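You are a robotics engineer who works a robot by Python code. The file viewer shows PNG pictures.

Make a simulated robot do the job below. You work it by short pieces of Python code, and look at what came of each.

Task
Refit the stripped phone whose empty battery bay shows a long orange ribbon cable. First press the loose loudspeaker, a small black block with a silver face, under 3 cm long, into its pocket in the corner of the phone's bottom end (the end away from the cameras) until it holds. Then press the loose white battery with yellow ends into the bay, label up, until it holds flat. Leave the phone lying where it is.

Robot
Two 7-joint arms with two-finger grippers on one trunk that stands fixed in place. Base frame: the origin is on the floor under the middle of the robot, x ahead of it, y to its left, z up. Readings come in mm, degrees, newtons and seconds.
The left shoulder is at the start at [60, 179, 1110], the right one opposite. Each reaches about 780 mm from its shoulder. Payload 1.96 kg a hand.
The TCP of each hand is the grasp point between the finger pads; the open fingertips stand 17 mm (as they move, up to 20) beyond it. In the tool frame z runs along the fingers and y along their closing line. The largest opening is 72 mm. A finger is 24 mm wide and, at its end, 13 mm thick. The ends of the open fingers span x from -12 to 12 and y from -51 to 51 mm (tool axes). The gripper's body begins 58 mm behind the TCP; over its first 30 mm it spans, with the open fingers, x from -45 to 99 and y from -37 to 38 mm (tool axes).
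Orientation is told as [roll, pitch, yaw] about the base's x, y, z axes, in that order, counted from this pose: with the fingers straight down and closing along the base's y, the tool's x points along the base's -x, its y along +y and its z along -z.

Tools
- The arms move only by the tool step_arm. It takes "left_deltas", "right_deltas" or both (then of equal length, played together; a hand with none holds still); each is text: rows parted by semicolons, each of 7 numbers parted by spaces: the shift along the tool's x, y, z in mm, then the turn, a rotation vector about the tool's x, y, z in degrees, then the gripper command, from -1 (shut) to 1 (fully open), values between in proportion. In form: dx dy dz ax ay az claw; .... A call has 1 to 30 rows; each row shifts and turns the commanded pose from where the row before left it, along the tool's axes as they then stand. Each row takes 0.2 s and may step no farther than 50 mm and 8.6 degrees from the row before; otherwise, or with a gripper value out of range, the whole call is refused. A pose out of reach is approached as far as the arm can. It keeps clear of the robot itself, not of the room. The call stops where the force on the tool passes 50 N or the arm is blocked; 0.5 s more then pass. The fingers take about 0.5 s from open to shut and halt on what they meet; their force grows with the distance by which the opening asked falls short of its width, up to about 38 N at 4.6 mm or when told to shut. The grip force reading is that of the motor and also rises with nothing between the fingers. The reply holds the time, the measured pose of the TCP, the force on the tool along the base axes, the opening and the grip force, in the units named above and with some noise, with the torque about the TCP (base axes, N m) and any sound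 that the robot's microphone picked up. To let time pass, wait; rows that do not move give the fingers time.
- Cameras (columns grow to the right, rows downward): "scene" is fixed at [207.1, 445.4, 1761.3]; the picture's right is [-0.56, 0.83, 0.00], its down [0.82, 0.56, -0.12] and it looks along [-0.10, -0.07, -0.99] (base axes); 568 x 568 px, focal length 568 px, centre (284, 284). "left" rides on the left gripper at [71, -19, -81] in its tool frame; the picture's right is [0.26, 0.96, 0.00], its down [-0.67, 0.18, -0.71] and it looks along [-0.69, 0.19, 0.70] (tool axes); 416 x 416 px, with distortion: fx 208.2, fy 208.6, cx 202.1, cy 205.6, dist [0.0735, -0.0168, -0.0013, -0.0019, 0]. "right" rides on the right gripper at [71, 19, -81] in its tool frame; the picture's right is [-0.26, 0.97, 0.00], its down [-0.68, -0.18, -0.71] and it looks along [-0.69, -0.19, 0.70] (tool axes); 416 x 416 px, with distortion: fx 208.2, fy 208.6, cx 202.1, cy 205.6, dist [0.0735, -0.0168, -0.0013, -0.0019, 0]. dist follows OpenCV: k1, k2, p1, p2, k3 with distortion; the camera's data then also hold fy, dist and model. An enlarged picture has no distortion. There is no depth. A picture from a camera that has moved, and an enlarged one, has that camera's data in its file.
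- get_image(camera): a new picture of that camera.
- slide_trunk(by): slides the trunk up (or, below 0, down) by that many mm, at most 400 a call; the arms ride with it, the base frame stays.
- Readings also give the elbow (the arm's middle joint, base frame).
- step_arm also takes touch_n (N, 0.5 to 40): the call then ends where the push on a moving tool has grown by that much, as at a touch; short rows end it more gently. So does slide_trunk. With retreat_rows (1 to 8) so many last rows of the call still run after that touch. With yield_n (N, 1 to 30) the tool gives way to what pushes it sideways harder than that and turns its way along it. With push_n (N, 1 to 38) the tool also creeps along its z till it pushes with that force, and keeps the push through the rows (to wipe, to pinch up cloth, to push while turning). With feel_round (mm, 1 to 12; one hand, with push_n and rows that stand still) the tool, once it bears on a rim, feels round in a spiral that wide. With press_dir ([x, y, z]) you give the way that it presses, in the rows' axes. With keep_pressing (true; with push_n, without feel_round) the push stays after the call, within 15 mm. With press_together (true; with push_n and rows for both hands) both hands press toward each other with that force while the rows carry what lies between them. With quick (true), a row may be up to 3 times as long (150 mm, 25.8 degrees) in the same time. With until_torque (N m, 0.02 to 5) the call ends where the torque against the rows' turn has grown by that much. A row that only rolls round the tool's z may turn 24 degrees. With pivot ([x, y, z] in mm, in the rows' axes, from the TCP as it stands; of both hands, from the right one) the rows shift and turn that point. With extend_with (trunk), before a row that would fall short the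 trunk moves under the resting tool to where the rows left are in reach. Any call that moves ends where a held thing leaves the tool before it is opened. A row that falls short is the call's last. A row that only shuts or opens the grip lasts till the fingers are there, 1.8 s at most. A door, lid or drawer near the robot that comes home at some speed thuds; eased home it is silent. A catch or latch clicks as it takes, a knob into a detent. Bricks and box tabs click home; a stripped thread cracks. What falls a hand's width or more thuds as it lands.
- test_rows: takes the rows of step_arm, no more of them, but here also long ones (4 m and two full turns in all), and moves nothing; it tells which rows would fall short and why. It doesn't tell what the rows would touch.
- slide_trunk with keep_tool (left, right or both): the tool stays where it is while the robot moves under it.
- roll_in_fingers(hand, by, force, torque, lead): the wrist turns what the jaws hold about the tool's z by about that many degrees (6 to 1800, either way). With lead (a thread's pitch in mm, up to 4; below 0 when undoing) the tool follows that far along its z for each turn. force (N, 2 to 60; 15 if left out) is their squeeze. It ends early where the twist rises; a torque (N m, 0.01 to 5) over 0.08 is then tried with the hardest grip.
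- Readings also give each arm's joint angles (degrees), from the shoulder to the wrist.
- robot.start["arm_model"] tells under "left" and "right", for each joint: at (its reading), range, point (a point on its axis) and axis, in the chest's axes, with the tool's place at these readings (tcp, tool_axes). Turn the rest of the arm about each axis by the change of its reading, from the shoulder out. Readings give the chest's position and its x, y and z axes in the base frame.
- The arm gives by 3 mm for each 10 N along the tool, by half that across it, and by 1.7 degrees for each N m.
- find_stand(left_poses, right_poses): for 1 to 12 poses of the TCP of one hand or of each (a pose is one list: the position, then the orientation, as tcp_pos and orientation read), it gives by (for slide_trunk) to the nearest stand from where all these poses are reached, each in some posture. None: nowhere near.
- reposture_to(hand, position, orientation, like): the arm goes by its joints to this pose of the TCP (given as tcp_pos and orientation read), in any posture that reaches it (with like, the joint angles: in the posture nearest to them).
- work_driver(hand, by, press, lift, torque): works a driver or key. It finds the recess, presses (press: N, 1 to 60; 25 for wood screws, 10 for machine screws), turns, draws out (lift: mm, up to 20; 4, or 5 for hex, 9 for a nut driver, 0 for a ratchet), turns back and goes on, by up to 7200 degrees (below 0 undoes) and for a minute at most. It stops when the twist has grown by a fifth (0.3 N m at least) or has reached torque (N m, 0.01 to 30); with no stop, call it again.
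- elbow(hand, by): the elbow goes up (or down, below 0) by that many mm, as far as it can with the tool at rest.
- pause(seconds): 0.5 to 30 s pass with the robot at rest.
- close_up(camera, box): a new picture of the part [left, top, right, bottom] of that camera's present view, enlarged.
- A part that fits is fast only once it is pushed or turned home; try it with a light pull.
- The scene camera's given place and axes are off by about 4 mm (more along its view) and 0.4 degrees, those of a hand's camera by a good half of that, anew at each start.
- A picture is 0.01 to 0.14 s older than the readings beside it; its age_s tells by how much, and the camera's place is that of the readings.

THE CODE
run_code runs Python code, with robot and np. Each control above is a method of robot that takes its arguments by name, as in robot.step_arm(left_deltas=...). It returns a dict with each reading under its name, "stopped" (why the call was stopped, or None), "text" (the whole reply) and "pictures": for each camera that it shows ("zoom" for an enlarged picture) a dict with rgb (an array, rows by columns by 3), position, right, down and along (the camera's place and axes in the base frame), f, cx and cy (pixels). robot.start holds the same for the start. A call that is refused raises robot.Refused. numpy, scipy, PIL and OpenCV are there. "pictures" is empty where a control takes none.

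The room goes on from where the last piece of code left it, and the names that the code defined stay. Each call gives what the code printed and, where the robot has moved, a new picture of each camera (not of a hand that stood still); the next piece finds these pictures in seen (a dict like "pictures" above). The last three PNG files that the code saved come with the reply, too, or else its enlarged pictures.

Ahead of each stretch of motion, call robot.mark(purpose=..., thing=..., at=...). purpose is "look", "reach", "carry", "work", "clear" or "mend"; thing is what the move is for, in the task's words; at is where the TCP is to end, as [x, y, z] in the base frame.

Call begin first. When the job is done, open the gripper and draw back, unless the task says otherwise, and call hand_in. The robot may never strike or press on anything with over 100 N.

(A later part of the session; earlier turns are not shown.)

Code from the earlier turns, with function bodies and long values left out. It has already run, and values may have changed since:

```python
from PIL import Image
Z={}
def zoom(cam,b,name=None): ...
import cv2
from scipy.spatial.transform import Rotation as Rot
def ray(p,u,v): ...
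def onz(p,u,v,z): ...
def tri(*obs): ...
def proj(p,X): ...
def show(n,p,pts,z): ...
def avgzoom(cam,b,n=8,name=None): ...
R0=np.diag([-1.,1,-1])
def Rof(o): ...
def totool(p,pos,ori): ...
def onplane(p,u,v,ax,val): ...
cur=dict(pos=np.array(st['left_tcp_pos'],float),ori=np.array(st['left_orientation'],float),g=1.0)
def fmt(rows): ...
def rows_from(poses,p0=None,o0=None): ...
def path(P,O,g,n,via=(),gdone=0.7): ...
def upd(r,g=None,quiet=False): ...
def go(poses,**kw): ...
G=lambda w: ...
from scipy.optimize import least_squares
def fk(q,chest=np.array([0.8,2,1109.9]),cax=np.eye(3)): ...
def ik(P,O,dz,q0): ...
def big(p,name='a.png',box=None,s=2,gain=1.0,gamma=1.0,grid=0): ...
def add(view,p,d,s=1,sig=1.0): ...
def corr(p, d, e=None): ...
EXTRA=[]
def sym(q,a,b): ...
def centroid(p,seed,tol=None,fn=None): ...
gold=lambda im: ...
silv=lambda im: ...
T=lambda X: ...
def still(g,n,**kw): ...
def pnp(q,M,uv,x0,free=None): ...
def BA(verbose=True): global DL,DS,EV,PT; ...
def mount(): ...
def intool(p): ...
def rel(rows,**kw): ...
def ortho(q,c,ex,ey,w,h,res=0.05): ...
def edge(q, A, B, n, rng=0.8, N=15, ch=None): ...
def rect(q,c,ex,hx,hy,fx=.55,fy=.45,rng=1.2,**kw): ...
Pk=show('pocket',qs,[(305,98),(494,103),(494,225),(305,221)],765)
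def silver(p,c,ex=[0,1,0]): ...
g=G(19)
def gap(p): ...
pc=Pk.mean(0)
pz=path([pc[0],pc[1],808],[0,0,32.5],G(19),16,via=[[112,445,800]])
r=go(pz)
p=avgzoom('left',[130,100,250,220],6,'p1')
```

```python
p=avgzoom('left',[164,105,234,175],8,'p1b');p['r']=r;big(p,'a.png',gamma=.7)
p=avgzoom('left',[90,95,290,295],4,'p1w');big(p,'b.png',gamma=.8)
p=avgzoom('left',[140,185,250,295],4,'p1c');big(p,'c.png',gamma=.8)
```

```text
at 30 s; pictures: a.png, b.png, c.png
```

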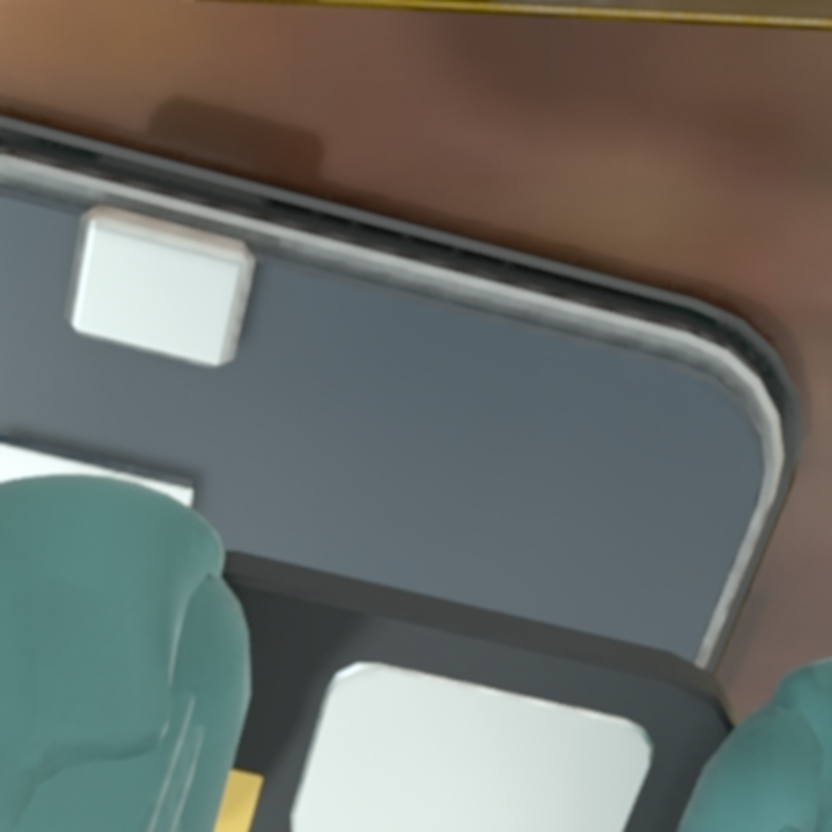

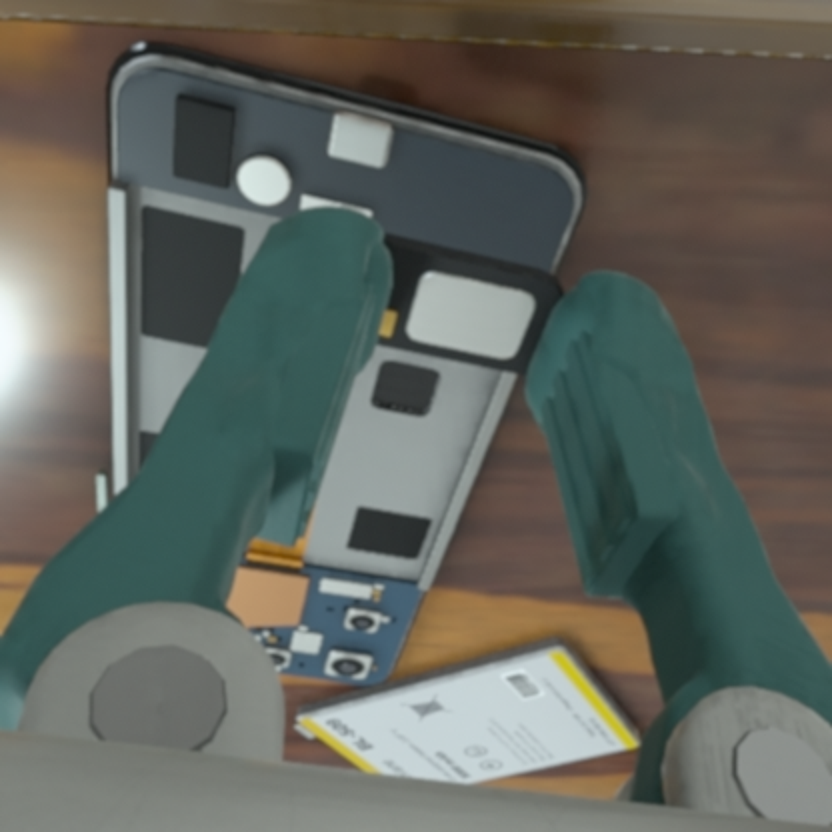

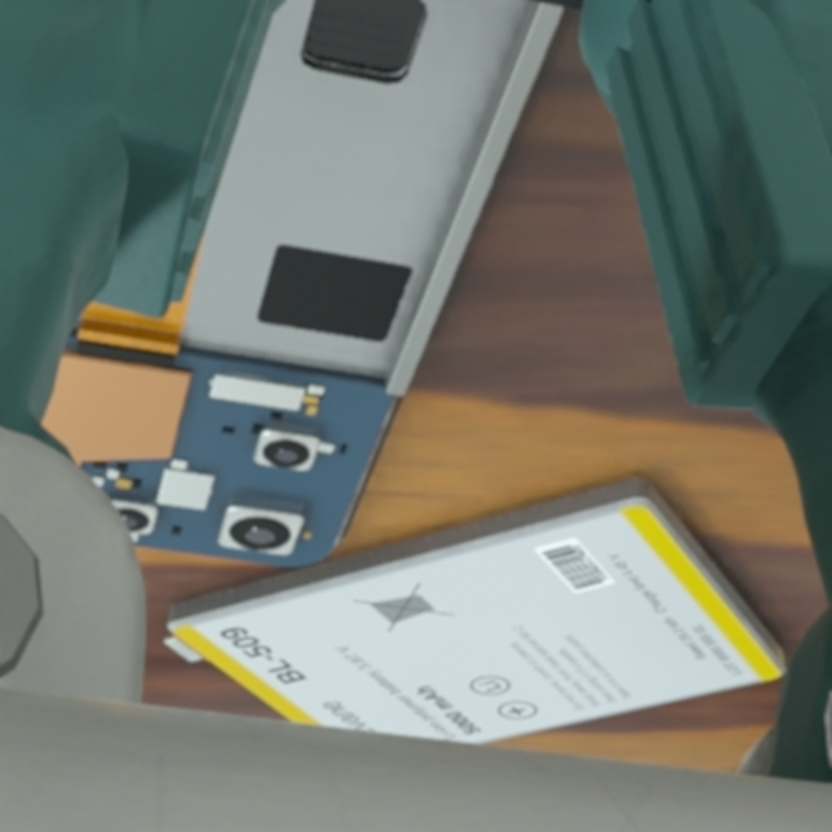

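```python
add('L7',Z['p1'],dict(motor=(168.5,269.5),usb=(325,207)),2)
add('L7',Z['p1c'],dict(bigcam=(260,533),midcam=(285,453.5),star=(403,608),pad1=(280,244),pad2=(412,266),pad3=(388,340),pad4=(258,321),li=(490,685),plus=(517,710)),2)
add('L7',Z['p1w'],dict(padA=(142,205),padB=(245,227),padC=(141,334),wallL=(108,187)),2)
add('S',Z['ph_bot'],dict(motor=(189,173),usb=(273.5,111),padA=(67.5,239),padB=(171.5,241.5),padC=(66.5,411.5),wallL=(45,213.5)),sig=2)
add('S',Z['ph'],dict(midcam=(325.5,408),pad1=(298.5,295),pad2=(347.5,296),pad3=(347.5,342.5),pad4=(298.5,341.5)))
add('S',Z['bat'],dict(li=(298,339.5),plus=(323,368)))
BA()
```

```text
DS [ 0.79  2.57 -1.28 -0.38  0.29  0.05] [3.5  3.73 3.12 0.22 0.2  0.15]
DL [ 0.31  0.81  1.97 -0.16  0.13 -0.24] [0.72 1.69 1.8  0.19 0.19 0.18]
L0 [-0.15 -0.06  0.08 -0.01  0.05  0.16]
L1 [ 0.09 -0.01 -0.1  -0.05 -0.08  0.07]
L2 [-0.01  0.05  0.11  0.02 -0.02 -0.02]
L3 [ 0.11  0.29 -0.15  0.06 -0.02  0.03]
L4 [-0.17 -0.47  0.04 -0.1   0.03 -0.09]
L5 [ 0.12  0.03  0.07  0.   -0.04  0.02]
L6 [-0.09 -0.04 -0.11 -0.02  0.04 -0.01]
L7 [ 0.07  0.15  0.07  0.04 -0.04 -0.02]
bigcam [ 81.46 639.31 765.01] [1.07 1.01 2.68]
c1 [294.83 338.94 760.11] [0.81 0.85 2.51]
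c2 [289.21 352.18 760.04] [0.8  0.85 2.51]
c3 [283.59 365.41 759.94] [0.8  0.84 2.51]
c4 [277.92 378.7  759.94] [0.8  0.83 2.5 ]
conn [124.48 660.58 760.93] [1.12 1.15 2.9 ]
gold [244.28 299.29 760.55] [0.71 0.77 2.54]
gold5 [243.82 298.78 761.74] [0.63 0.73 2.55]
li [ 92.52 702.27 762.24] [1.23 1.19 2.8 ]
mat [227.38 340.64 760.16] [0.72 0.74 2.63]
midcam [ 63.84 627.88 764.64] [1.07 0.99 2.65]
motor [-11.17 537.55 763.28] [0.87 0.79 2.62]
pad1 [ 35.91 600.42 760.55] [1.01 0.93 2.62]
pad2 [ 26.92 614.31 760.46] [1.03 0.97 2.62]
pad3 [ 40.03 623.2  759.98] [1.05 0.99 2.64]
pad4 [ 49.26 608.97 760.34] [1.03 0.95 2.63]
padA [  7.72 527.68 760.86] [0.86 0.77 2.62]
padB [ -1.09 541.25 760.66] [0.88 0.81 2.64]
padC [ 30.49 542.22 760.39] [0.89 0.8  2.62]
plus [ 95.39 712.67 762.24] [1.26 1.22 2.82]
sc1 [230.36 393.99 766.85] [0.73 0.77 2.49]
sc2 [240.57 401.11 766.85] [0.75 0.79 2.48]
silver [233.29 304.51 760.72] [0.69 0.75 2.57]
smallcam [ 93.51 624.04 765.46] [1.04 1.09 3.02]
star [ 84.51 672.57 762.46] [1.15 1.1  2.72]
usb [-26.58 542.95 763.98] [0.88 0.83 2.66]
wallL [  6.91 522.2  763.77] [0.85 0.76 2.61]
rms 0.25190682053142943 []
at 30 s; pictures: none, as the robot has not moved
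```

```python
th=np.radians(32.6);ea=np.array([np.cos(th),np.sin(th),0]);eb=np.array([-np.sin(th),np.cos(th),0])
O_=PT['usb'].copy()
def PH(b,a,z): X=O_+b*eb+a*ea;X[2]=z;return X
def toph(X): return np.array([(X-O_)@eb,(X-O_)@ea,X[...,2]]).T
def gridimg(im,xs,ys,x0,y0,gamma=.7,step=2):
    im=np.ascontiguousarray(np.clip(255*(np.clip(im,0,255)/255)**gamma,0,255).astype(np.uint8));res=xs[1]-xs[0]
    for x in range(int(np.ceil((xs[0]+x0)/step))*step,int(xs[-1]+x0)+1,step):
        u=int(round((x-x0-xs[0])/res));cv2.putText(im,str(x),(u-8,12),0,.35,(255,255,0),1)
        for y in range(int(np.ceil((ys[0]+y0)/step))*step,int(ys[-1]+y0)+1,step):
            v=int(round((y-y0-ys[0])/res));cv2.circle(im,(u,v),1,(255,60,60),-1);cv2.putText(im,str(y),(0,v+4),0,.35,(255,255,0),1)
    return im
im,xs,ys=ortho(corr(Z['pk0'],DS),PH(15,7,762.5),eb,ea,48,30,.05);Image.fromarray(gridimg(im,xs,ys,15,7,.6)).save('a.png')
im,xs,ys=ortho(corr(Z['p1b'],DL,EV['L7']),PH(15,7,762.5),eb,ea,48,30,.05);Image.fromarray(gridimg(im,xs,ys,15,7)).save('b.png')
t2=np.radians(45.4);sa=np.array([np.cos(t2),np.sin(t2),0]);sb=np.array([-np.sin(t2),np.cos(t2),0])
qs=corr(Z['spk2'],DS);c0=onz(qs,287.56,283.69,760.7)
im,xs,ys=ortho(qs,c0,sb,sa,36,24,.04);Image.fromarray(gridimg(im,xs,ys,0,0)).save('c.png')
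print(rect(qs,c0,sb,8,5.8,ch=[-1,-1,-1]));a=rect(qs,c0-sb,sb,13.3,8.3);print(a,(a[0]-c0)@sb,(a[0]-c0)@sa)
```

```text
(array([233.22, 304.6 , 760.7 ]), array([15.95, 11.46]), array([-0.57, -0.23, -0.52, -0.48]))
(array([233.93, 303.97, 760.7 ]), array([27.07, 17.19]), array([-3.62,  2.39, -0.33, -0.32])) -0.8650000000000586 -0.015000000000015409
at 30 s; pictures: a.png, b.png, c.png
```

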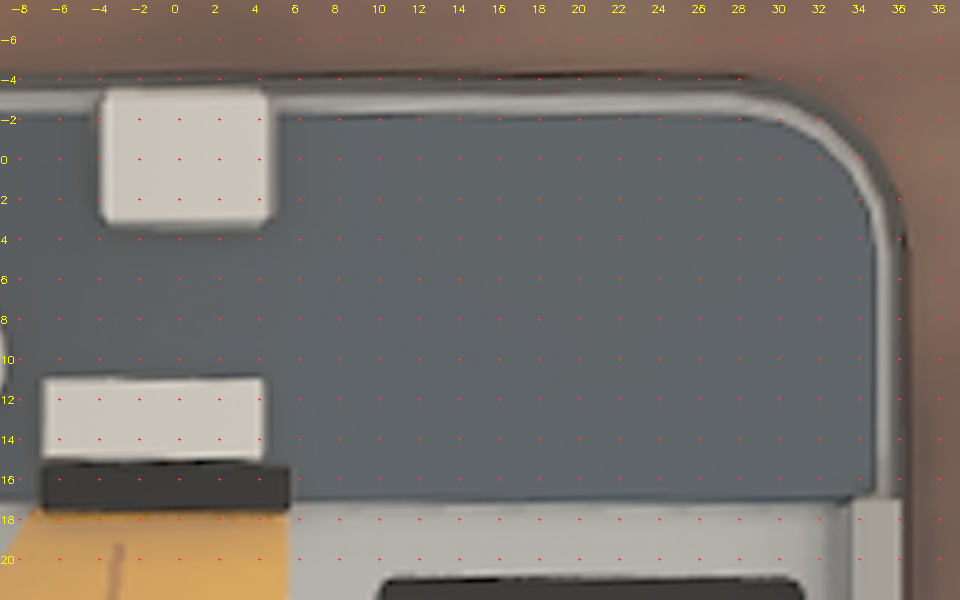

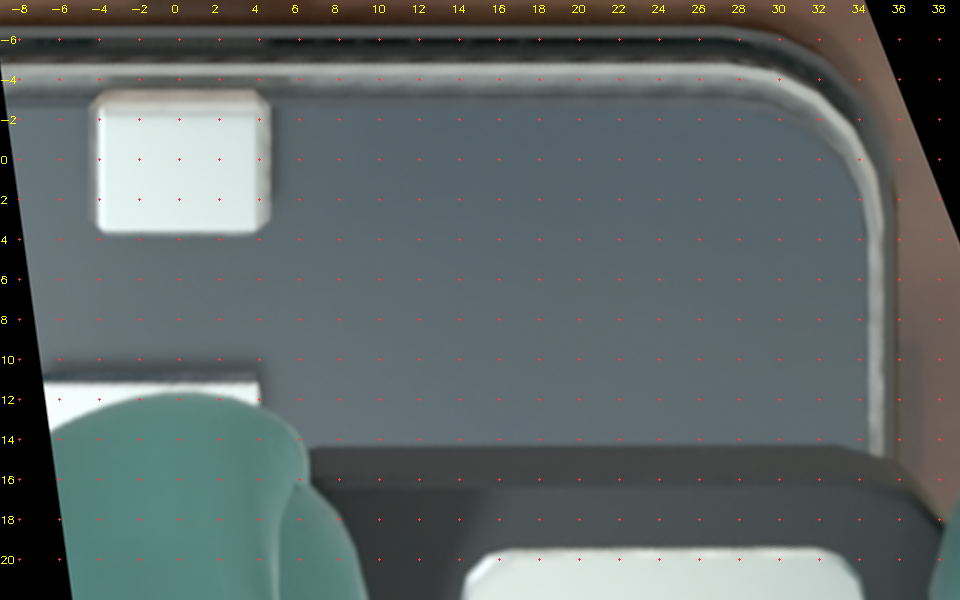

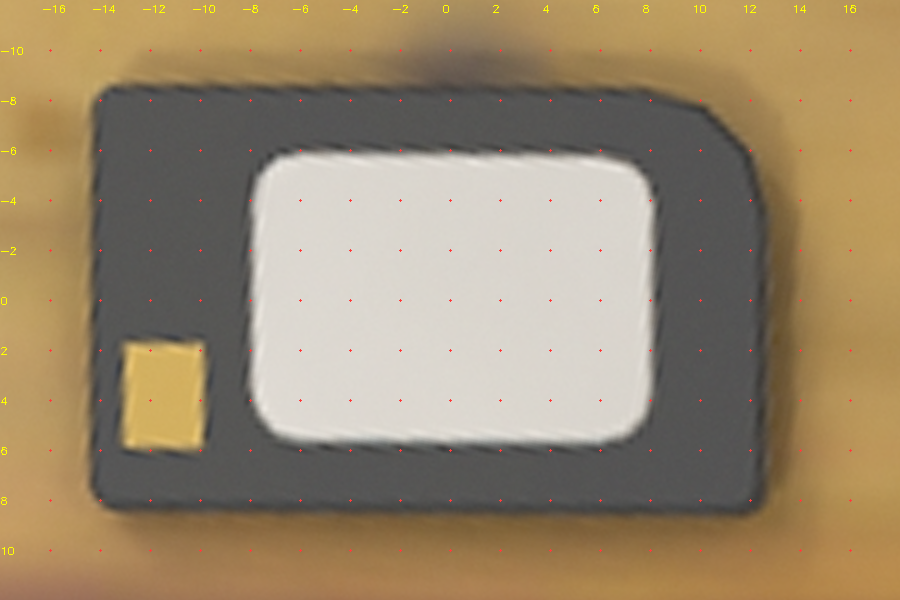

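```python
def toolpose(p,view):
    q=corr(p,DL,EV[view]);t=intool(p)
    Mb=np.array([q['right'],q['down'],q['along']]).T;Mt=np.array([t['right'],t['down'],t['along']]).T
    R=Rot.from_matrix(Mb@Mt.T).as_matrix();return q['position']-R@t['position'],R
def oriof(R): return Rot.from_matrix(R@R0.T).as_euler('xyz',degrees=True)
def relrows(P0,Ra,P1,Rb,g,fr):
    rv=Rot.from_matrix(Ra.T@Rb).as_rotvec()
    return rows_from([(P0+(P1-P0)*s,oriof(Ra@Rot.from_rotvec(rv*s).as_matrix()),g) for s in fr],P0,oriof(Ra))
P7,R7=toolpose(Z['p1'],'L7');print(P7,oriof(R7),toph(P7))
qs=corr(Z['ph'],DS)
for b in (-34,34.7):
    for db in(-1.25,1.25):
        E=toph(edge(qs,PH(b+db,22,763.8),PH(b+db,100,763.8),eb,1.2,N=30,ch=[-np.sign(db)]*3));k=np.polyfit(E[:,1],E[:,0],1);print(b+db,np.median(E[:,0]),np.degrees(k[0]))
SPK=np.array([-0.9,0.2,20.5])   # bottom centre of the speaker in the tool frame
Rt=Rof([0,0,32.6])@Rot.from_rotvec([7,0,0],degrees=True).as_matrix()
seat=PH(20.4,7.2,761.1)
Pt=seat+[0,0,13.35*np.sin(np.radians(7))]-Rt@SPK;print(Pt,oriof(Rt))
robot.mark(purpose='carry',thing='loudspeaker',at=[float(x) for x in Pt])
r=rel(relrows(P7,R7,Pt+[0,0,5.5],Rt,G(19),[.2,.55,.85,1]))
p=avgzoom('left',[130,110,250,230],6,'p2');p['r']=r;big(p,gamma=.7)
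print(silver(p,[-.7,1,18.3]))
p=avgzoom('left',[80,95,280,295],4,'p2w');big(p,'b.png',gamma=.8)
```

```text
[-30.36 561.75 807.29] [-0.15 -0.17 32.29] [ 17.87   6.95 807.29]
-35.25 -35.769999999999996 -0.04402628549856408
-32.75 -32.345000000000084 -0.11051592872171952
33.45 33.11999999999999 -0.13046756079367616
35.95 35.81499999999996 -0.2733041856509762
[-33.51 565.46 783.1 ] [-7.   0.  32.6]
t: 31.7
left_tcp_pos: [-33.3, 568.1, 789.7]
left_orientation: [-6.7, -0.1, 32.7]
left_force: [1.1, 1.0, 1.2]
left_moment: [0.0, -0.04, 0.01]
left_width: 22.6
left_grip_force: 19.4
left_joint angles: [107.2, 71.4, 3.3, 86.1, -2.2, 28.8, -71.3]
left_elbow: [-17.2, 432.3, 1252.4]
left joints allow a turn about the tool's z of: [130.0, -280.0]
chest position: [1.1, 2.0, 1198.9]
(array([-0.52,  0.96, 18.05]), array([15.87, 11.71]), array([-0.23,  1.3 , -0.37, -0.55]))
at 32 s; pictures: scene, left, a.png, b.png
```

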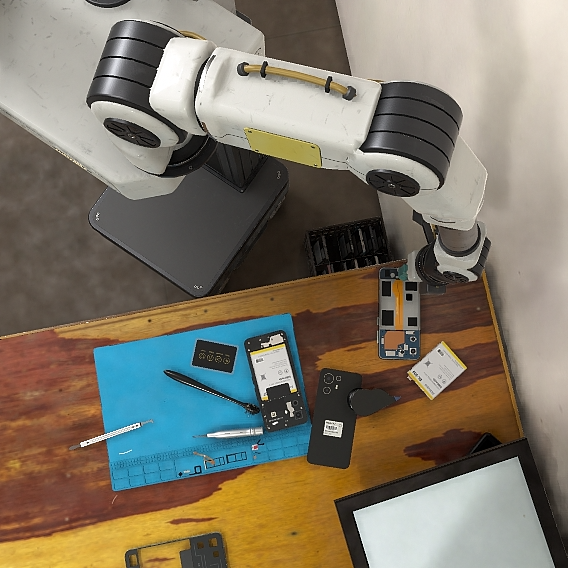

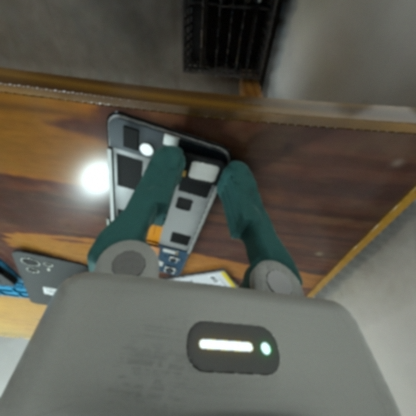

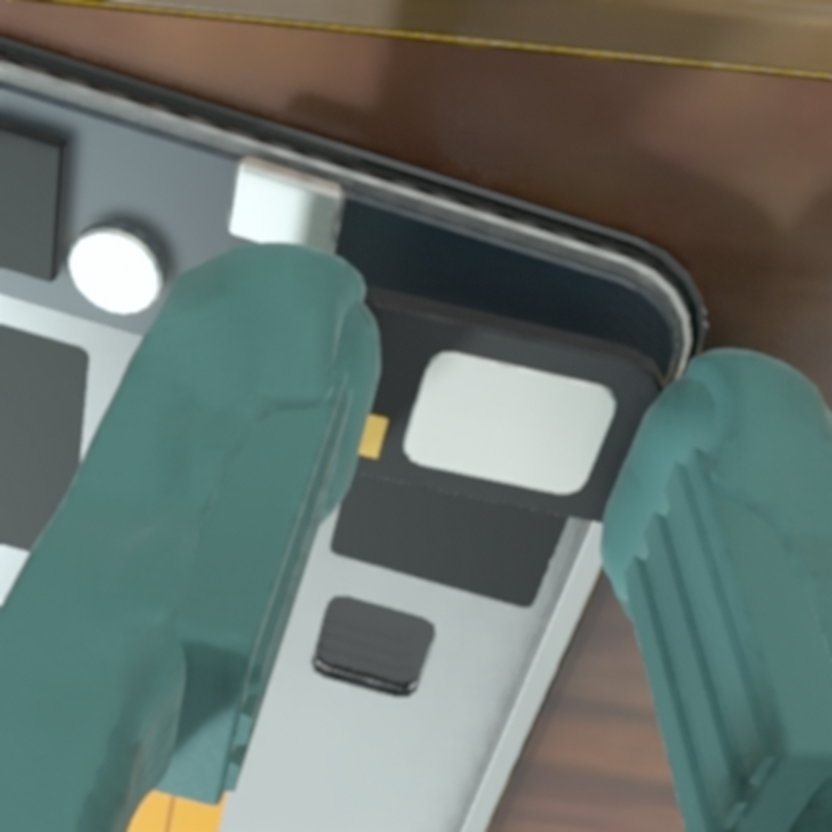

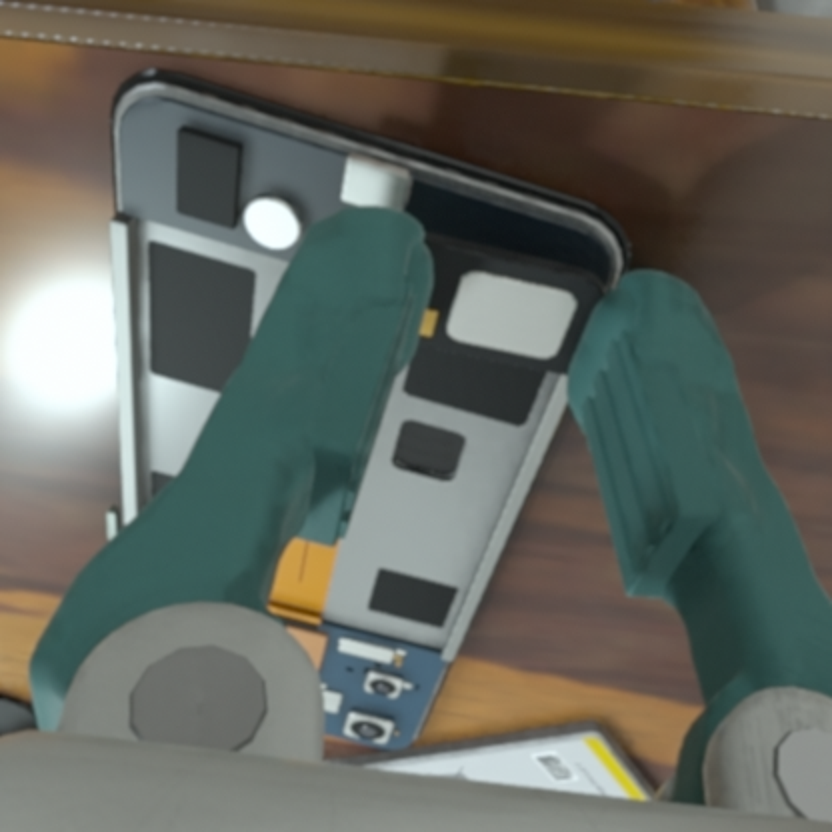

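```python
def match(ref,X,new,size=7,search=3,res=.05,ex=None,ey=None):
    ex=eb if ex is None else ex;ey=ea if ey is None else ey
    def gr(q,s):
        im=ortho(q,X,ex,ey,s,s,res)[0];return cv2.GaussianBlur(np.sqrt(np.clip(im.mean(2),0,None)),(0,0),2)
    A=gr(ref,size);B=gr(new,size+2*search);m=cv2.matchTemplate(B,A,cv2.TM_CCOEFF_NORMED);_,sc,_,l=cv2.minMaxLoc(m)
    d=(np.array(l)-(np.array(m.shape[::-1])-1)/2)*res
    return proj(new,X+d[0]*ex+d[1]*ey),sc,d
REF=dict(motor=('p1',10),padA=('p1w',4),padB=('p1w',5),padC=('p1w',4),pad1=('p1c',6),pad2=('p1c',5),pad3=('p1c',5),pad4=('p1c',6),midcam=('p1c',9),bigcam=('p1c',11))
def addview(view,p,names,thr=.9):
    q=corr(p,DL);d={}
    for n in names:
        uv,sc,dd=match(corr(Z[REF[n][0]],DL,EV['L7']),PT[n],q,REF[n][1]);print(n,uv*2,round(sc,3),dd)
        if sc>thr:d[n]=uv
    add(view,p,d,sig=.7)
addview('L8',Z['p2w'],[n for n in REF if n!='motor']);addview('L8',Z['p2'],['motor'])
BA(False);print(DL,EV['L8'],PT['usb'],PT['motor'],PT['padA'],PT['silver'])
dzz=PT['usb'][2]-O_[2];O_=PT['usb'].copy();print(dzz)
P8,R8=toolpose(Z['p2'],'L8');print(P8,oriof(R8),'speaker bottom centre (b,a,z)',toph(P8+R8@SPK))
```

```text
padA [148.6  240.11] 0.99 [ 1.7  -0.25]
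padB [256.48 270.21] 0.998 [ 1.55 -0.3 ]
padC [150.58 372.2 ] 0.987 [ 1.55 -0.4 ]
pad1 [379.7  567.51] 0.993 [ 1.55 -0.25]
pad2 [457.32 586.91] 0.972 [ 1.3  -0.35]
pad3 [442.95 626.72] 0.971 [ 1.3 -0.5]
pad4 [367.8  608.63] 0.991 [ 1.55 -0.7 ]
midcam [381.51 686.92] 0.95 [ 1.45 -0.45]
bigcam [367.23 730.  ] 0.957 [ 1.45 -0.55]
motor [115.38 272.93] 0.986 [ 1.5  -0.25]
[ 0.32  0.07  2.57 -0.15  0.12 -0.17] [ 0.16 -0.34  0.12 -0.08 -0.05 -0.05] [-26.87 543.47 762.47] [-11.43 538.06 761.71] [  7.48 528.21 759.27] [233.33 304.54 759.53]
-1.5105078148889106
[-33.67 567.14 789.34] [-6.78 -0.04 32.59] speaker bottom centre (b,a,z) [ 21.39   7.94 768.96]
at 32 s; pictures: none, as the robot has not moved
```

```python
EXTRA.append(lambda ds,dl,ev,P:[(P['gold'][2]-762)/.5])
BA(False);O_=PT['usb'].copy();print(DL,EV['L7'],EV['L8'])
for n in('usb','motor','padA','pad1','wallL','silver','star'):print(n,PT[n])
ZB=O_[2]-2.9
def spk_tool(p):
    c,sz,an=silver(p,[-.7,1,18.3]);o=intool(p)['position'];c=o+(c-o)*15.95/sz[0]
    return c+[-.1,-.87,2.4]
SPK=spk_tool(Z['p2']);print(SPK)
P8,R8=toolpose(Z['p2'],'L8');print(P8,oriof(R8),'speaker bottom centre (b,a,z)',toph(P8+R8@SPK),'board',ZB)
im,xs,ys=ortho(corr(Z['p2'],DL,EV['L8']),PH(15,7,ZB),eb,ea,48,30,.05);Image.fromarray(gridimg(im,xs,ys,15,7)).save('a.png')
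im,xs,ys=ortho(corr(Z['p1b'],DL,EV['L7']),PH(15,7,ZB),eb,ea,48,30,.05);Image.fromarray(gridimg(im,xs,ys,15,7)).save('b.png')
```

```text
[ 0.32  1.57  0.95 -0.17  0.12 -0.18] [-0.12  0.52 -0.08  0.11  0.04 -0.02] [ 0.21 -0.42  0.12 -0.1  -0.07 -0.07]
usb [-26.94 543.48 764.67]
motor [-11.5  538.07 763.9 ]
padA [  7.4  528.21 761.47]
pad1 [ 35.68 601.04 761.38]
wallL [  6.59 522.65 764.43]
silver [233.16 304.61 762.01]
star [ 84.43 673.21 763.34]
[-0.84  0.17 19.73]
[-33.58 567.   789.34] [-6.8  -0.04 32.57] speaker bottom centre (b,a,z) [ 21.23   7.94 769.72] board 761.7688614571678
at 32 s; pictures: a.png, b.png
```

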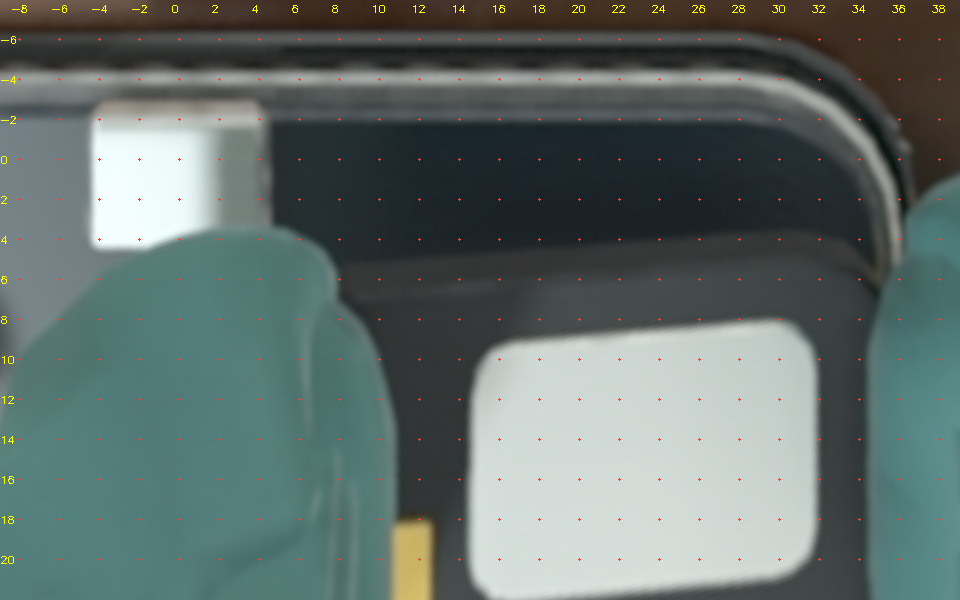

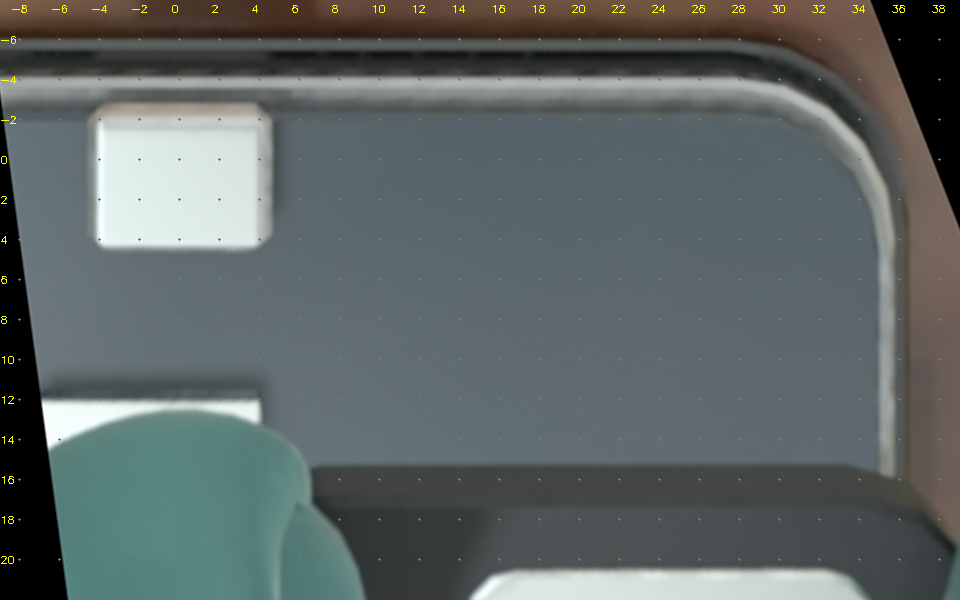

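```python
def locate(names=None,box=[80,95,280,295],verbose=False,thr=.9):
    p=avgzoom('left',box,4,'last');q=corr(p,DL);X=[];U=[]
    for n in names or REF:
        uv,sc,dd=match(corr(Z[REF[n][0]],DL,EV['L7']),PT[n],q,REF[n][1])
        if verbose:print(n,round(sc,3),dd)
        if sc>thr:X.append(PT[n]);U.append(uv)
    X=np.array(X);U=np.array(U)
    s=least_squares(lambda e:np.r_[(proj(corr(p,DL,e),X)-U).ravel()/.5,e/[1,1,1,.18,.18,.3]],np.zeros(6),loss='soft_l1')
    EV['last']=s.x;print('n',len(X),'e',s.x,'res',np.abs(s.fun[:-6]).max()*.5)
    return toolpose(p,'last')
def baserows(R,steps,g): return [[*(R.T@np.array(d,float)),0,0,0,g] for d in steps]
g=G(19)
e=PH(20.45,7.2,0)-(P8+R8@SPK);e[2]=0
r=rel(baserows(R8,[e*.6+[0,0,-2.2],e*.4+[0,0,-1.8]],g),touch_n=2)
P9,R9=locate();print(toph(P9+R9@SPK),oriof(R9))
if not r['stopped']:
    e=PH(20.45,7.2,0)-(P9+R9@SPK);e[2]=0
    r=rel(baserows(R9,[e+[0,0,-.6]]+[[0,0,-.6]]*10,g),touch_n=2)
    P9,R9=locate();print(toph(P9+R9@SPK),oriof(R9))
p=avgzoom('left',[130,110,250,230],6,'p3');p['r']=r;big(p,gamma=.6);print(spk_tool(p))
```

```text
t: 32.6
left_tcp_pos: [-33.8, 566.3, 784.4]
left_orientation: [-6.7, 0.0, 32.7]
left_force: [-0.1, -1.2, 0.4]
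left_moment: [-0.02, -0.02, 0.02]
left_width: 22.6
left_grip_force: 19.2
left_joint angles: [107.3, 72.1, 3.2, 85.7, -2.3, 28.5, -71.4]
left_elbow: [-15.9, 435.4, 1251.7]
left joints allow a turn about the tool's z of: [130.0, -280.0]
chest position: [1.1, 1.8, 1198.9]
n 9 e [-0.21 -1.48  0.58 -0.19  0.03  0.14] res 1.0138718967290004
[ 19.59   6.94 765.81] [-6.79  0.03 32.86]
t: 34.1
left_tcp_pos: [-33.9, 566.8, 783.9]
left_orientation: [-6.6, -0.1, 32.7]
left_force: [-0.1, -0.5, 0.8]
left_moment: [0.0, -0.02, 0.0]
left_width: 22.6
left_grip_force: 19.1
left_joint angles: [107.3, 72.3, 3.2, 85.5, -2.3, 28.5, -71.4]
left_elbow: [-19.1, 433.1, 1249.5]
left joints allow a turn about the tool's z of: [130.0, -280.0]
chest position: [1.2, 1.8, 1198.9]
stopped in row 5 (left hand): the force on the tool changed by as much as was asked; the commanded pose now lies on the row's line, as far along as the tool got
n 9 e [-0.22 -2.26  0.58 -0.26  0.04  0.41] res 0.9210801128411106
[ 19.64   6.53 765.25] [-6.81  0.07 33.13]
[-0.89  0.18 19.81]
at 34 s; pictures: scene, left, a.png
```

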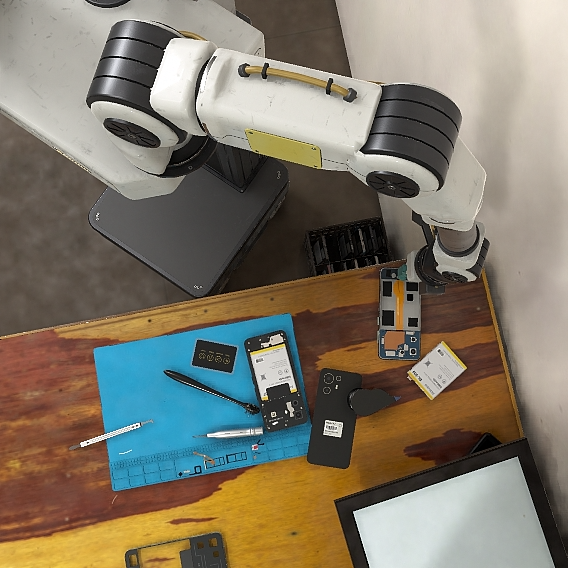

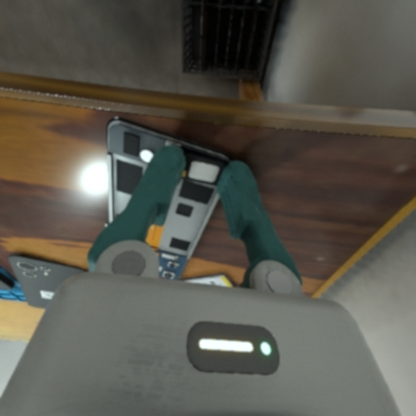

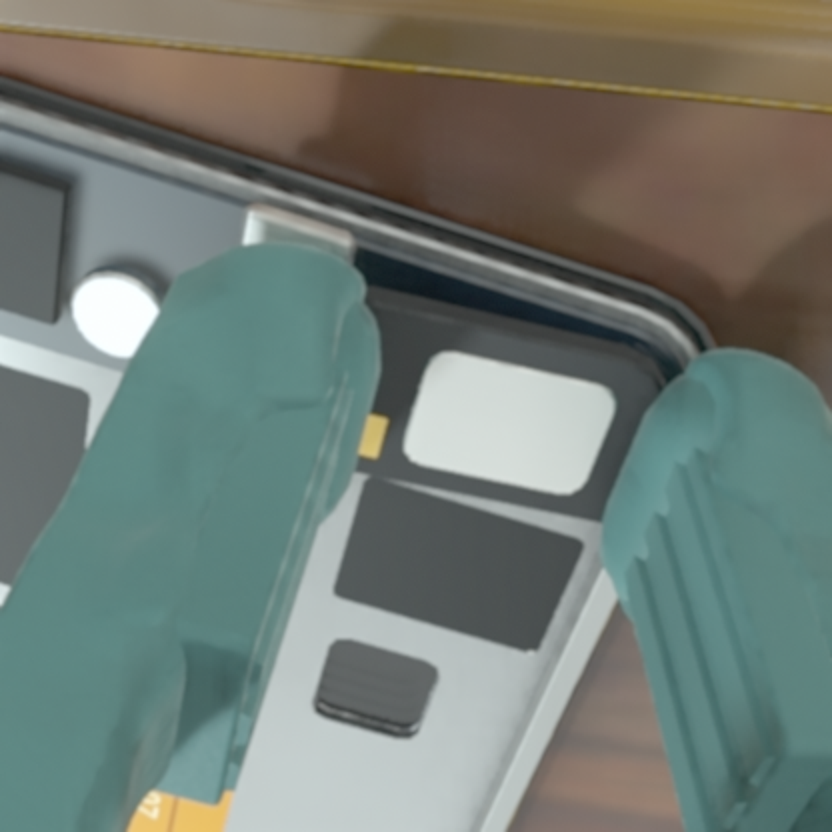

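```python
def phone_shift():
    p=avgzoom('scene',[350,260,460,370],3,'phn')
    for n in('padC','pad1','pad3','midcam','bigcam','smallcam','motor','padA'):
        uv,sc,dd=match(corr(Z['ph'],DS),PT[n],corr(p,DS),9,4);print(n,round(sc,2),dd,end=' | ')
    print()
phone_shift()
P9,R9=locate(verbose=True)
im,xs,ys=ortho(corr(Z['p3'],DL,EV['last']),PH(15,7,762.1),eb,ea,48,30,.05);Image.fromarray(gridimg(im,xs,ys,15,7,.55)).save('a.png')
im,xs,ys=ortho(corr(Z['ph'],DS),PH(0,60,762),eb,ea,84,100,.1);Image.fromarray(gridimg(im,xs,ys,0,60,.8,5)).save('b.png')
```

```text
padC 0.98 [1.35 0.05] | pad1 0.99 [0.9  0.65] | pad3 0.99 [0.65 0.75] | midcam 0.97 [0.3  0.75] | bigcam 0.98 [0.05 0.75] | smallcam 0.98 [0.  0.5] | motor 0.94 [1.7 0.4] | padA 0.98 [1.7  0.05] | 
motor 0.933 [1.6  1.05]
padA 0.986 [2. 1.]
padB 0.872 [1.4 1.1]
padC 0.986 [1.55 1.05]
pad1 0.992 [1.2  1.75]
pad2 0.981 [1.05 1.8 ]
pad3 0.98 [0.9  1.75]
pad4 0.99 [1.   1.35]
midcam 0.955 [0.7 1.9]
bigcam 0.959 [0.5 2. ]
n 9 e [-0.22 -2.26  0.59 -0.25  0.04  0.41] res 0.9218842264207865
at 34 s; pictures: a.png, b.png
```

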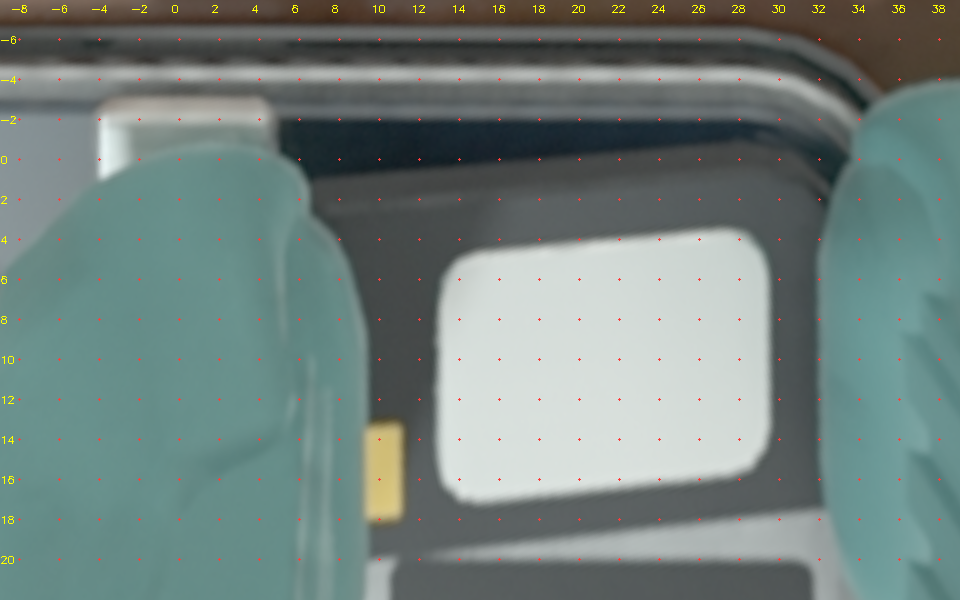

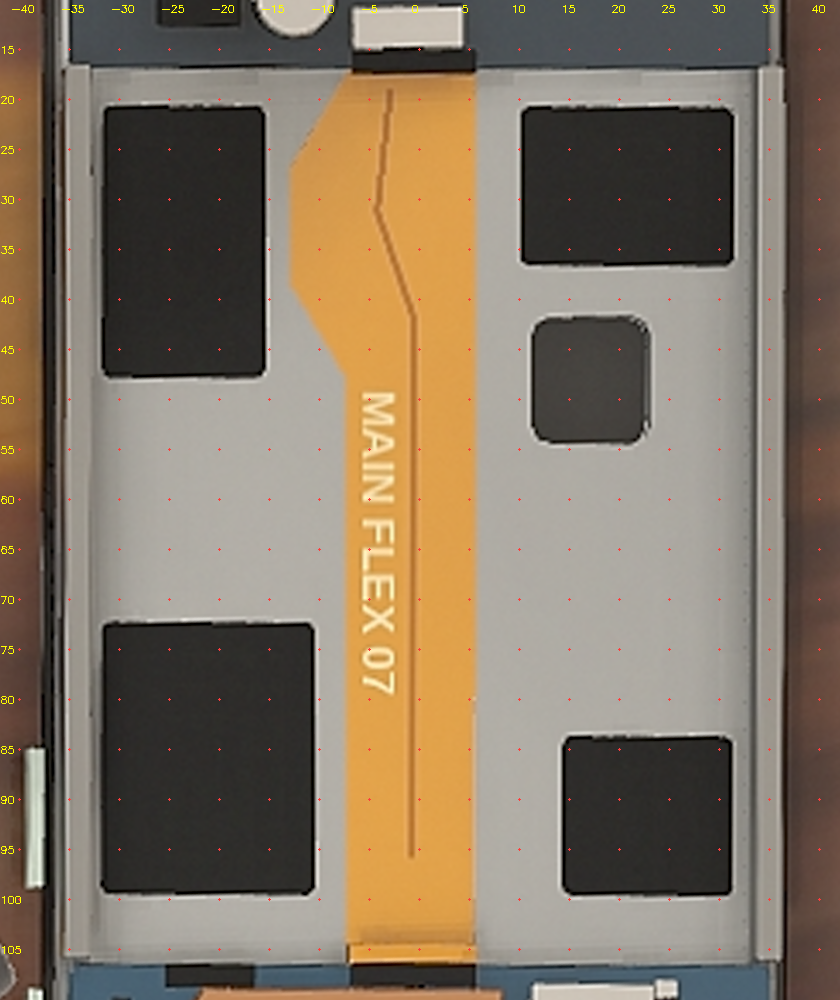

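```python
# from here the phone's own frame (as fitted) is the reference; locate() gives the hand relative to it
def locate(names=None,box=[80,95,280,295],verbose=False,thr=.9):
    p=avgzoom('left',box,4,'last');e=EV.get('last',np.zeros(6))*0
    for it in range(2):
        q=corr(p,DL,e);X=[];U=[]
        for n in names or REF:
            uv,sc,dd=match(corr(Z[REF[n][0]],DL,EV['L7']),PT[n],q,REF[n][1],search=5 if it==0 else 1.5)
            if verbose:print(n,round(sc,3),dd)
            if sc>thr:X.append(PT[n]);U.append(uv)
        X=np.array(X);U=np.array(U)
        s=least_squares(lambda e:np.r_[(proj(corr(p,DL,e),X)-U).ravel()/.5,e/[9,9,1,.18,.18,9]],np.zeros(6),loss='soft_l1');e=s.x
    EV['last']=s.x;print('n',len(X),'e',s.x,'res',np.abs(s.fun[:-6]).max()*.5)
    return toolpose(p,'last')
P9,R9=locate();print(toph(P9+R9@SPK),oriof(R9))
Rt=Rof([-3,0,32.7]);Pt=PH(20.45,7.2,765.5)-Rt@SPK
g=G(19)
rows=baserows(R9,[[0,0,1.0]],g)+relrows(P9+[0,0,1.0],R9,Pt,Rt,g,[.4,.8,1])
r=rel(rows)
P9,R9=locate();print(toph(P9+R9@SPK),oriof(R9));phone_shift()
p=avgzoom('left',[130,110,250,230],6,'p4');p['r']=r;big(p,gamma=.6);print(spk_tool(p))
```

```text
n 9 e [ 0.1  -2.65  0.27 -0.14  0.04  0.53] res 0.9146662246901371
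[ 19.46   6.69 765.04] [-6.7   0.   33.25]
t: 35.1
left_tcp_pos: [-32.6, 567.0, 784.9]
left_orientation: [-3.0, 0.1, 32.2]
left_force: [0.3, -0.7, 0.5]
left_moment: [0.02, -0.04, 0.01]
left_width: 22.6
left_grip_force: 19.0
left_joint angles: [105.7, 70.9, 2.0, 88.9, -2.7, 23.1, -70.2]
left_elbow: [-12.4, 437.0, 1254.6]
left joints allow a turn about the tool's z of: [140.0, -290.0]
chest position: [1.1, 1.9, 1198.9]
n 10 e [ 1.62 -1.91  0.43 -0.33 -0.    0.83] res 1.1190467226114436
[ 19.58   7.57 765.41] [-3.38  0.2  33.07]
padC 0.96 [ 1.95 -0.55] | pad1 0.99 [1.3  0.35] | pad3 0.98 [1.   0.55] | midcam 0.96 [0.55 0.45] | bigcam 0.97 [0.2  0.45] | smallcam 0.97 [0.1 0.1] | motor 0.93 [ 2.45 -0.05] | padA 0.98 [ 2.4  -0.45] | 
[-0.84  0.16 19.74]
at 35 s; pictures: scene, left, a.png
```

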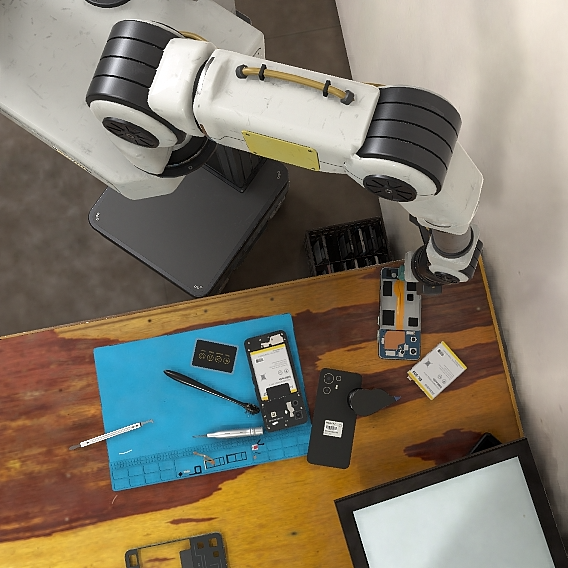

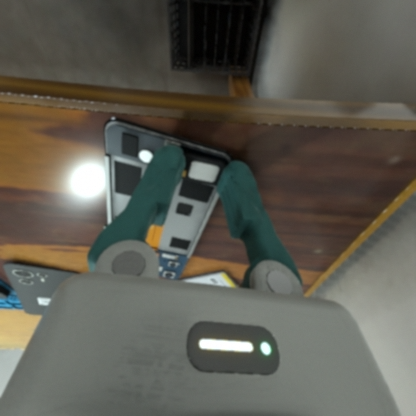

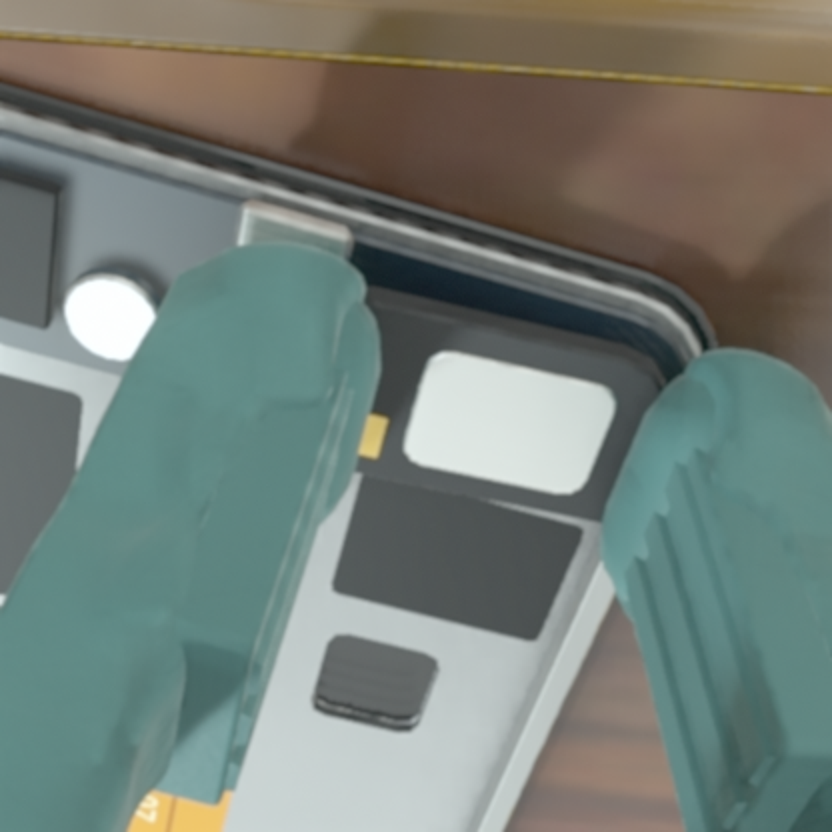

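```python
g=G(19)
rows=baserows(R9,[-.1*eb-.3*ea+[0,0,-.5],[0,0,-.5]],g)+[[0,0,0,0,0,0,g],[0,0,0,0,0,0,G(29)],[0,0,0,0,0,0,G(29)]]
r=rel(rows)
P9,R9=locate();print(toph(P9+R9@SPK),oriof(R9));phone_shift()
p=avgzoom('left',[130,110,250,230],6,'p5');p['r']=r;big(p,gamma=.6)
def spk_phone(p,c0=(20.4,7.3,764.5)):
    q=corr(p,DL,EV['last']);c=PH(*c0)
    for i in range(4):
        c,sz,an=rect(q,c,eb,7.97,5.8,ch=[-1,-1,-1],rng=2.5 if i==0 else .8)
        c=q['position']+(c-q['position'])*15.95/sz[0]
    return toph(c)+[-.87,.1,0],sz,an
print(spk_phone(p))
```

```text
t: 36.4
left_tcp_pos: [-34.9, 565.4, 783.4]
left_orientation: [-3.1, 0.0, 32.2]
left_force: [-0.1, 0.7, -0.5]
left_mean force: [0.04, -0.35, 0.43]
left_moment: [0.01, 0.0, 0.01]
left_width: 29.4
left_grip_force: 0.1
left_joint angles: [106.0, 71.0, 2.2, 88.8, -2.7, 23.1, -70.5]
left_elbow: [-11.8, 435.6, 1253.3]
left joints allow a turn about the tool's z of: [140.0, -290.0]
chest position: [1.1, 1.9, 1198.9]
n 8 e [ 1.62 -3.4  -0.82 -0.03  0.07  0.94] res 0.3080693382359527
[ 19.26   6.48 764.65] [-3.19  0.09 33.12]
padC 0.96 [ 1.95 -0.55] | pad1 0.99 [1.3  0.35] | pad3 0.98 [1.   0.55] | midcam 0.96 [0.55 0.45] | bigcam 0.97 [0.2  0.45] | smallcam 0.97 [0.1 0.1] | motor 0.8 [ 2.3  -0.05] | padA 0.98 [ 2.4  -0.45] | 
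(array([ 19.37,   6.68, 767.22]), array([15.96, 11.73]), array([0.41, 0.4 , 0.71, 0.42]))
at 36 s; pictures: scene, left, a.png
```

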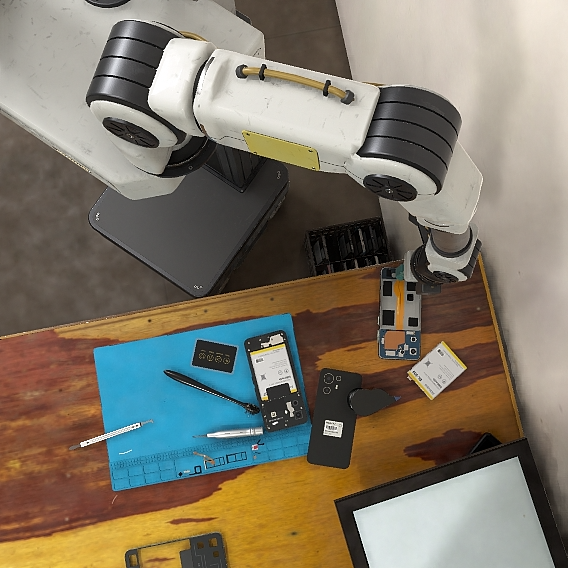

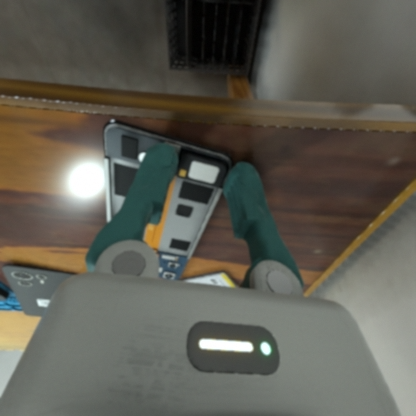

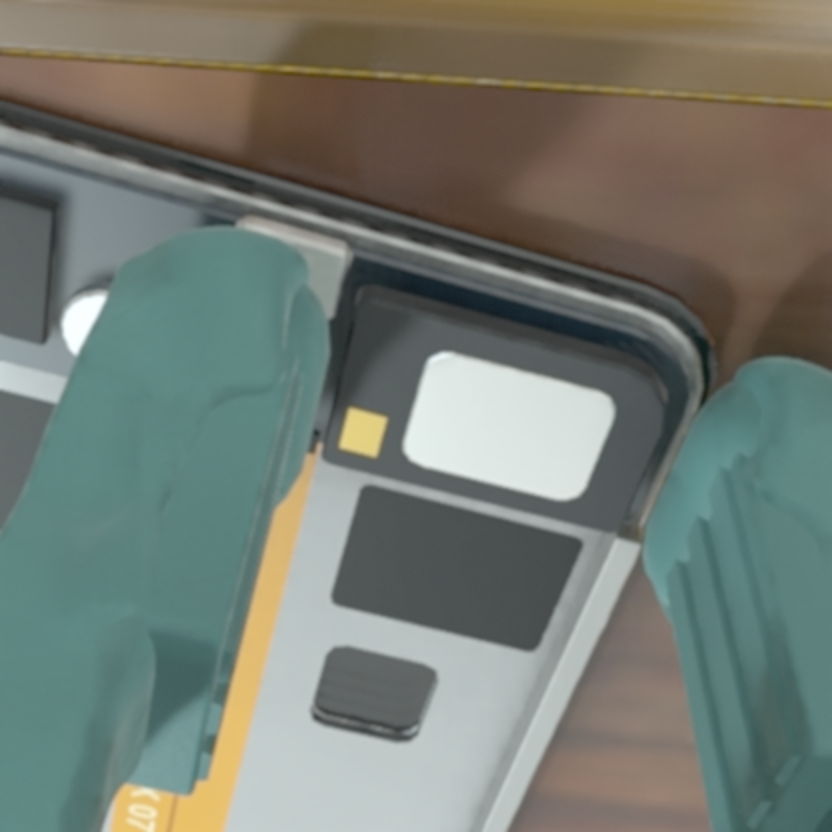

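```python
sp=spk_phone(Z['p5'])[0]
Rt=Rof([0,0,32.7]);Pt=PH(sp[0],sp[1],792)
robot.mark(purpose='work',thing='loudspeaker',at=[float(cur['pos'][0]),float(cur['pos'][1]),782])
rows=baserows(R9,[[0,0,3],[0,0,3]],G(29))+relrows(P9+[0,0,6],R9,Pt,Rt,-1,[.4,.8,1])
rows[2][6]=G(29)
r=rel(rows+[[0,0,0,0,0,0,-1]])
P9,R9=locate();print(toph(P9+R9@[0,0,18]),oriof(R9))
p=avgzoom('left',[130,110,250,230],4,'p6');p['r']=r;big(p,'a.png',gamma=.6)
```

```text
t: 37.9
left_tcp_pos: [-32.2, 566.2, 791.4]
left_orientation: [-0.2, -0.3, 31.7]
left_force: [0.7, 0.9, -0.1]
left_moment: [0.0, -0.01, -0.03]
left_width: 0.0
left_grip_force: 33.4
left_joint angles: [104.9, 68.6, 1.5, 92.7, -3.0, 18.7, -69.8]
left_elbow: [-7.5, 432.7, 1266.5]
left joints allow a turn about the tool's z of: [140.0, -290.0]
chest position: [1.2, 1.9, 1198.9]
n 10 e [ 0.94 -5.04 -0.8  -0.03  0.07  0.87] res 0.8239968533751494
[ 18.96   7.06 773.15] [-0.23 -0.29 32.66]
at 38 s; pictures: scene, left, a.png
```

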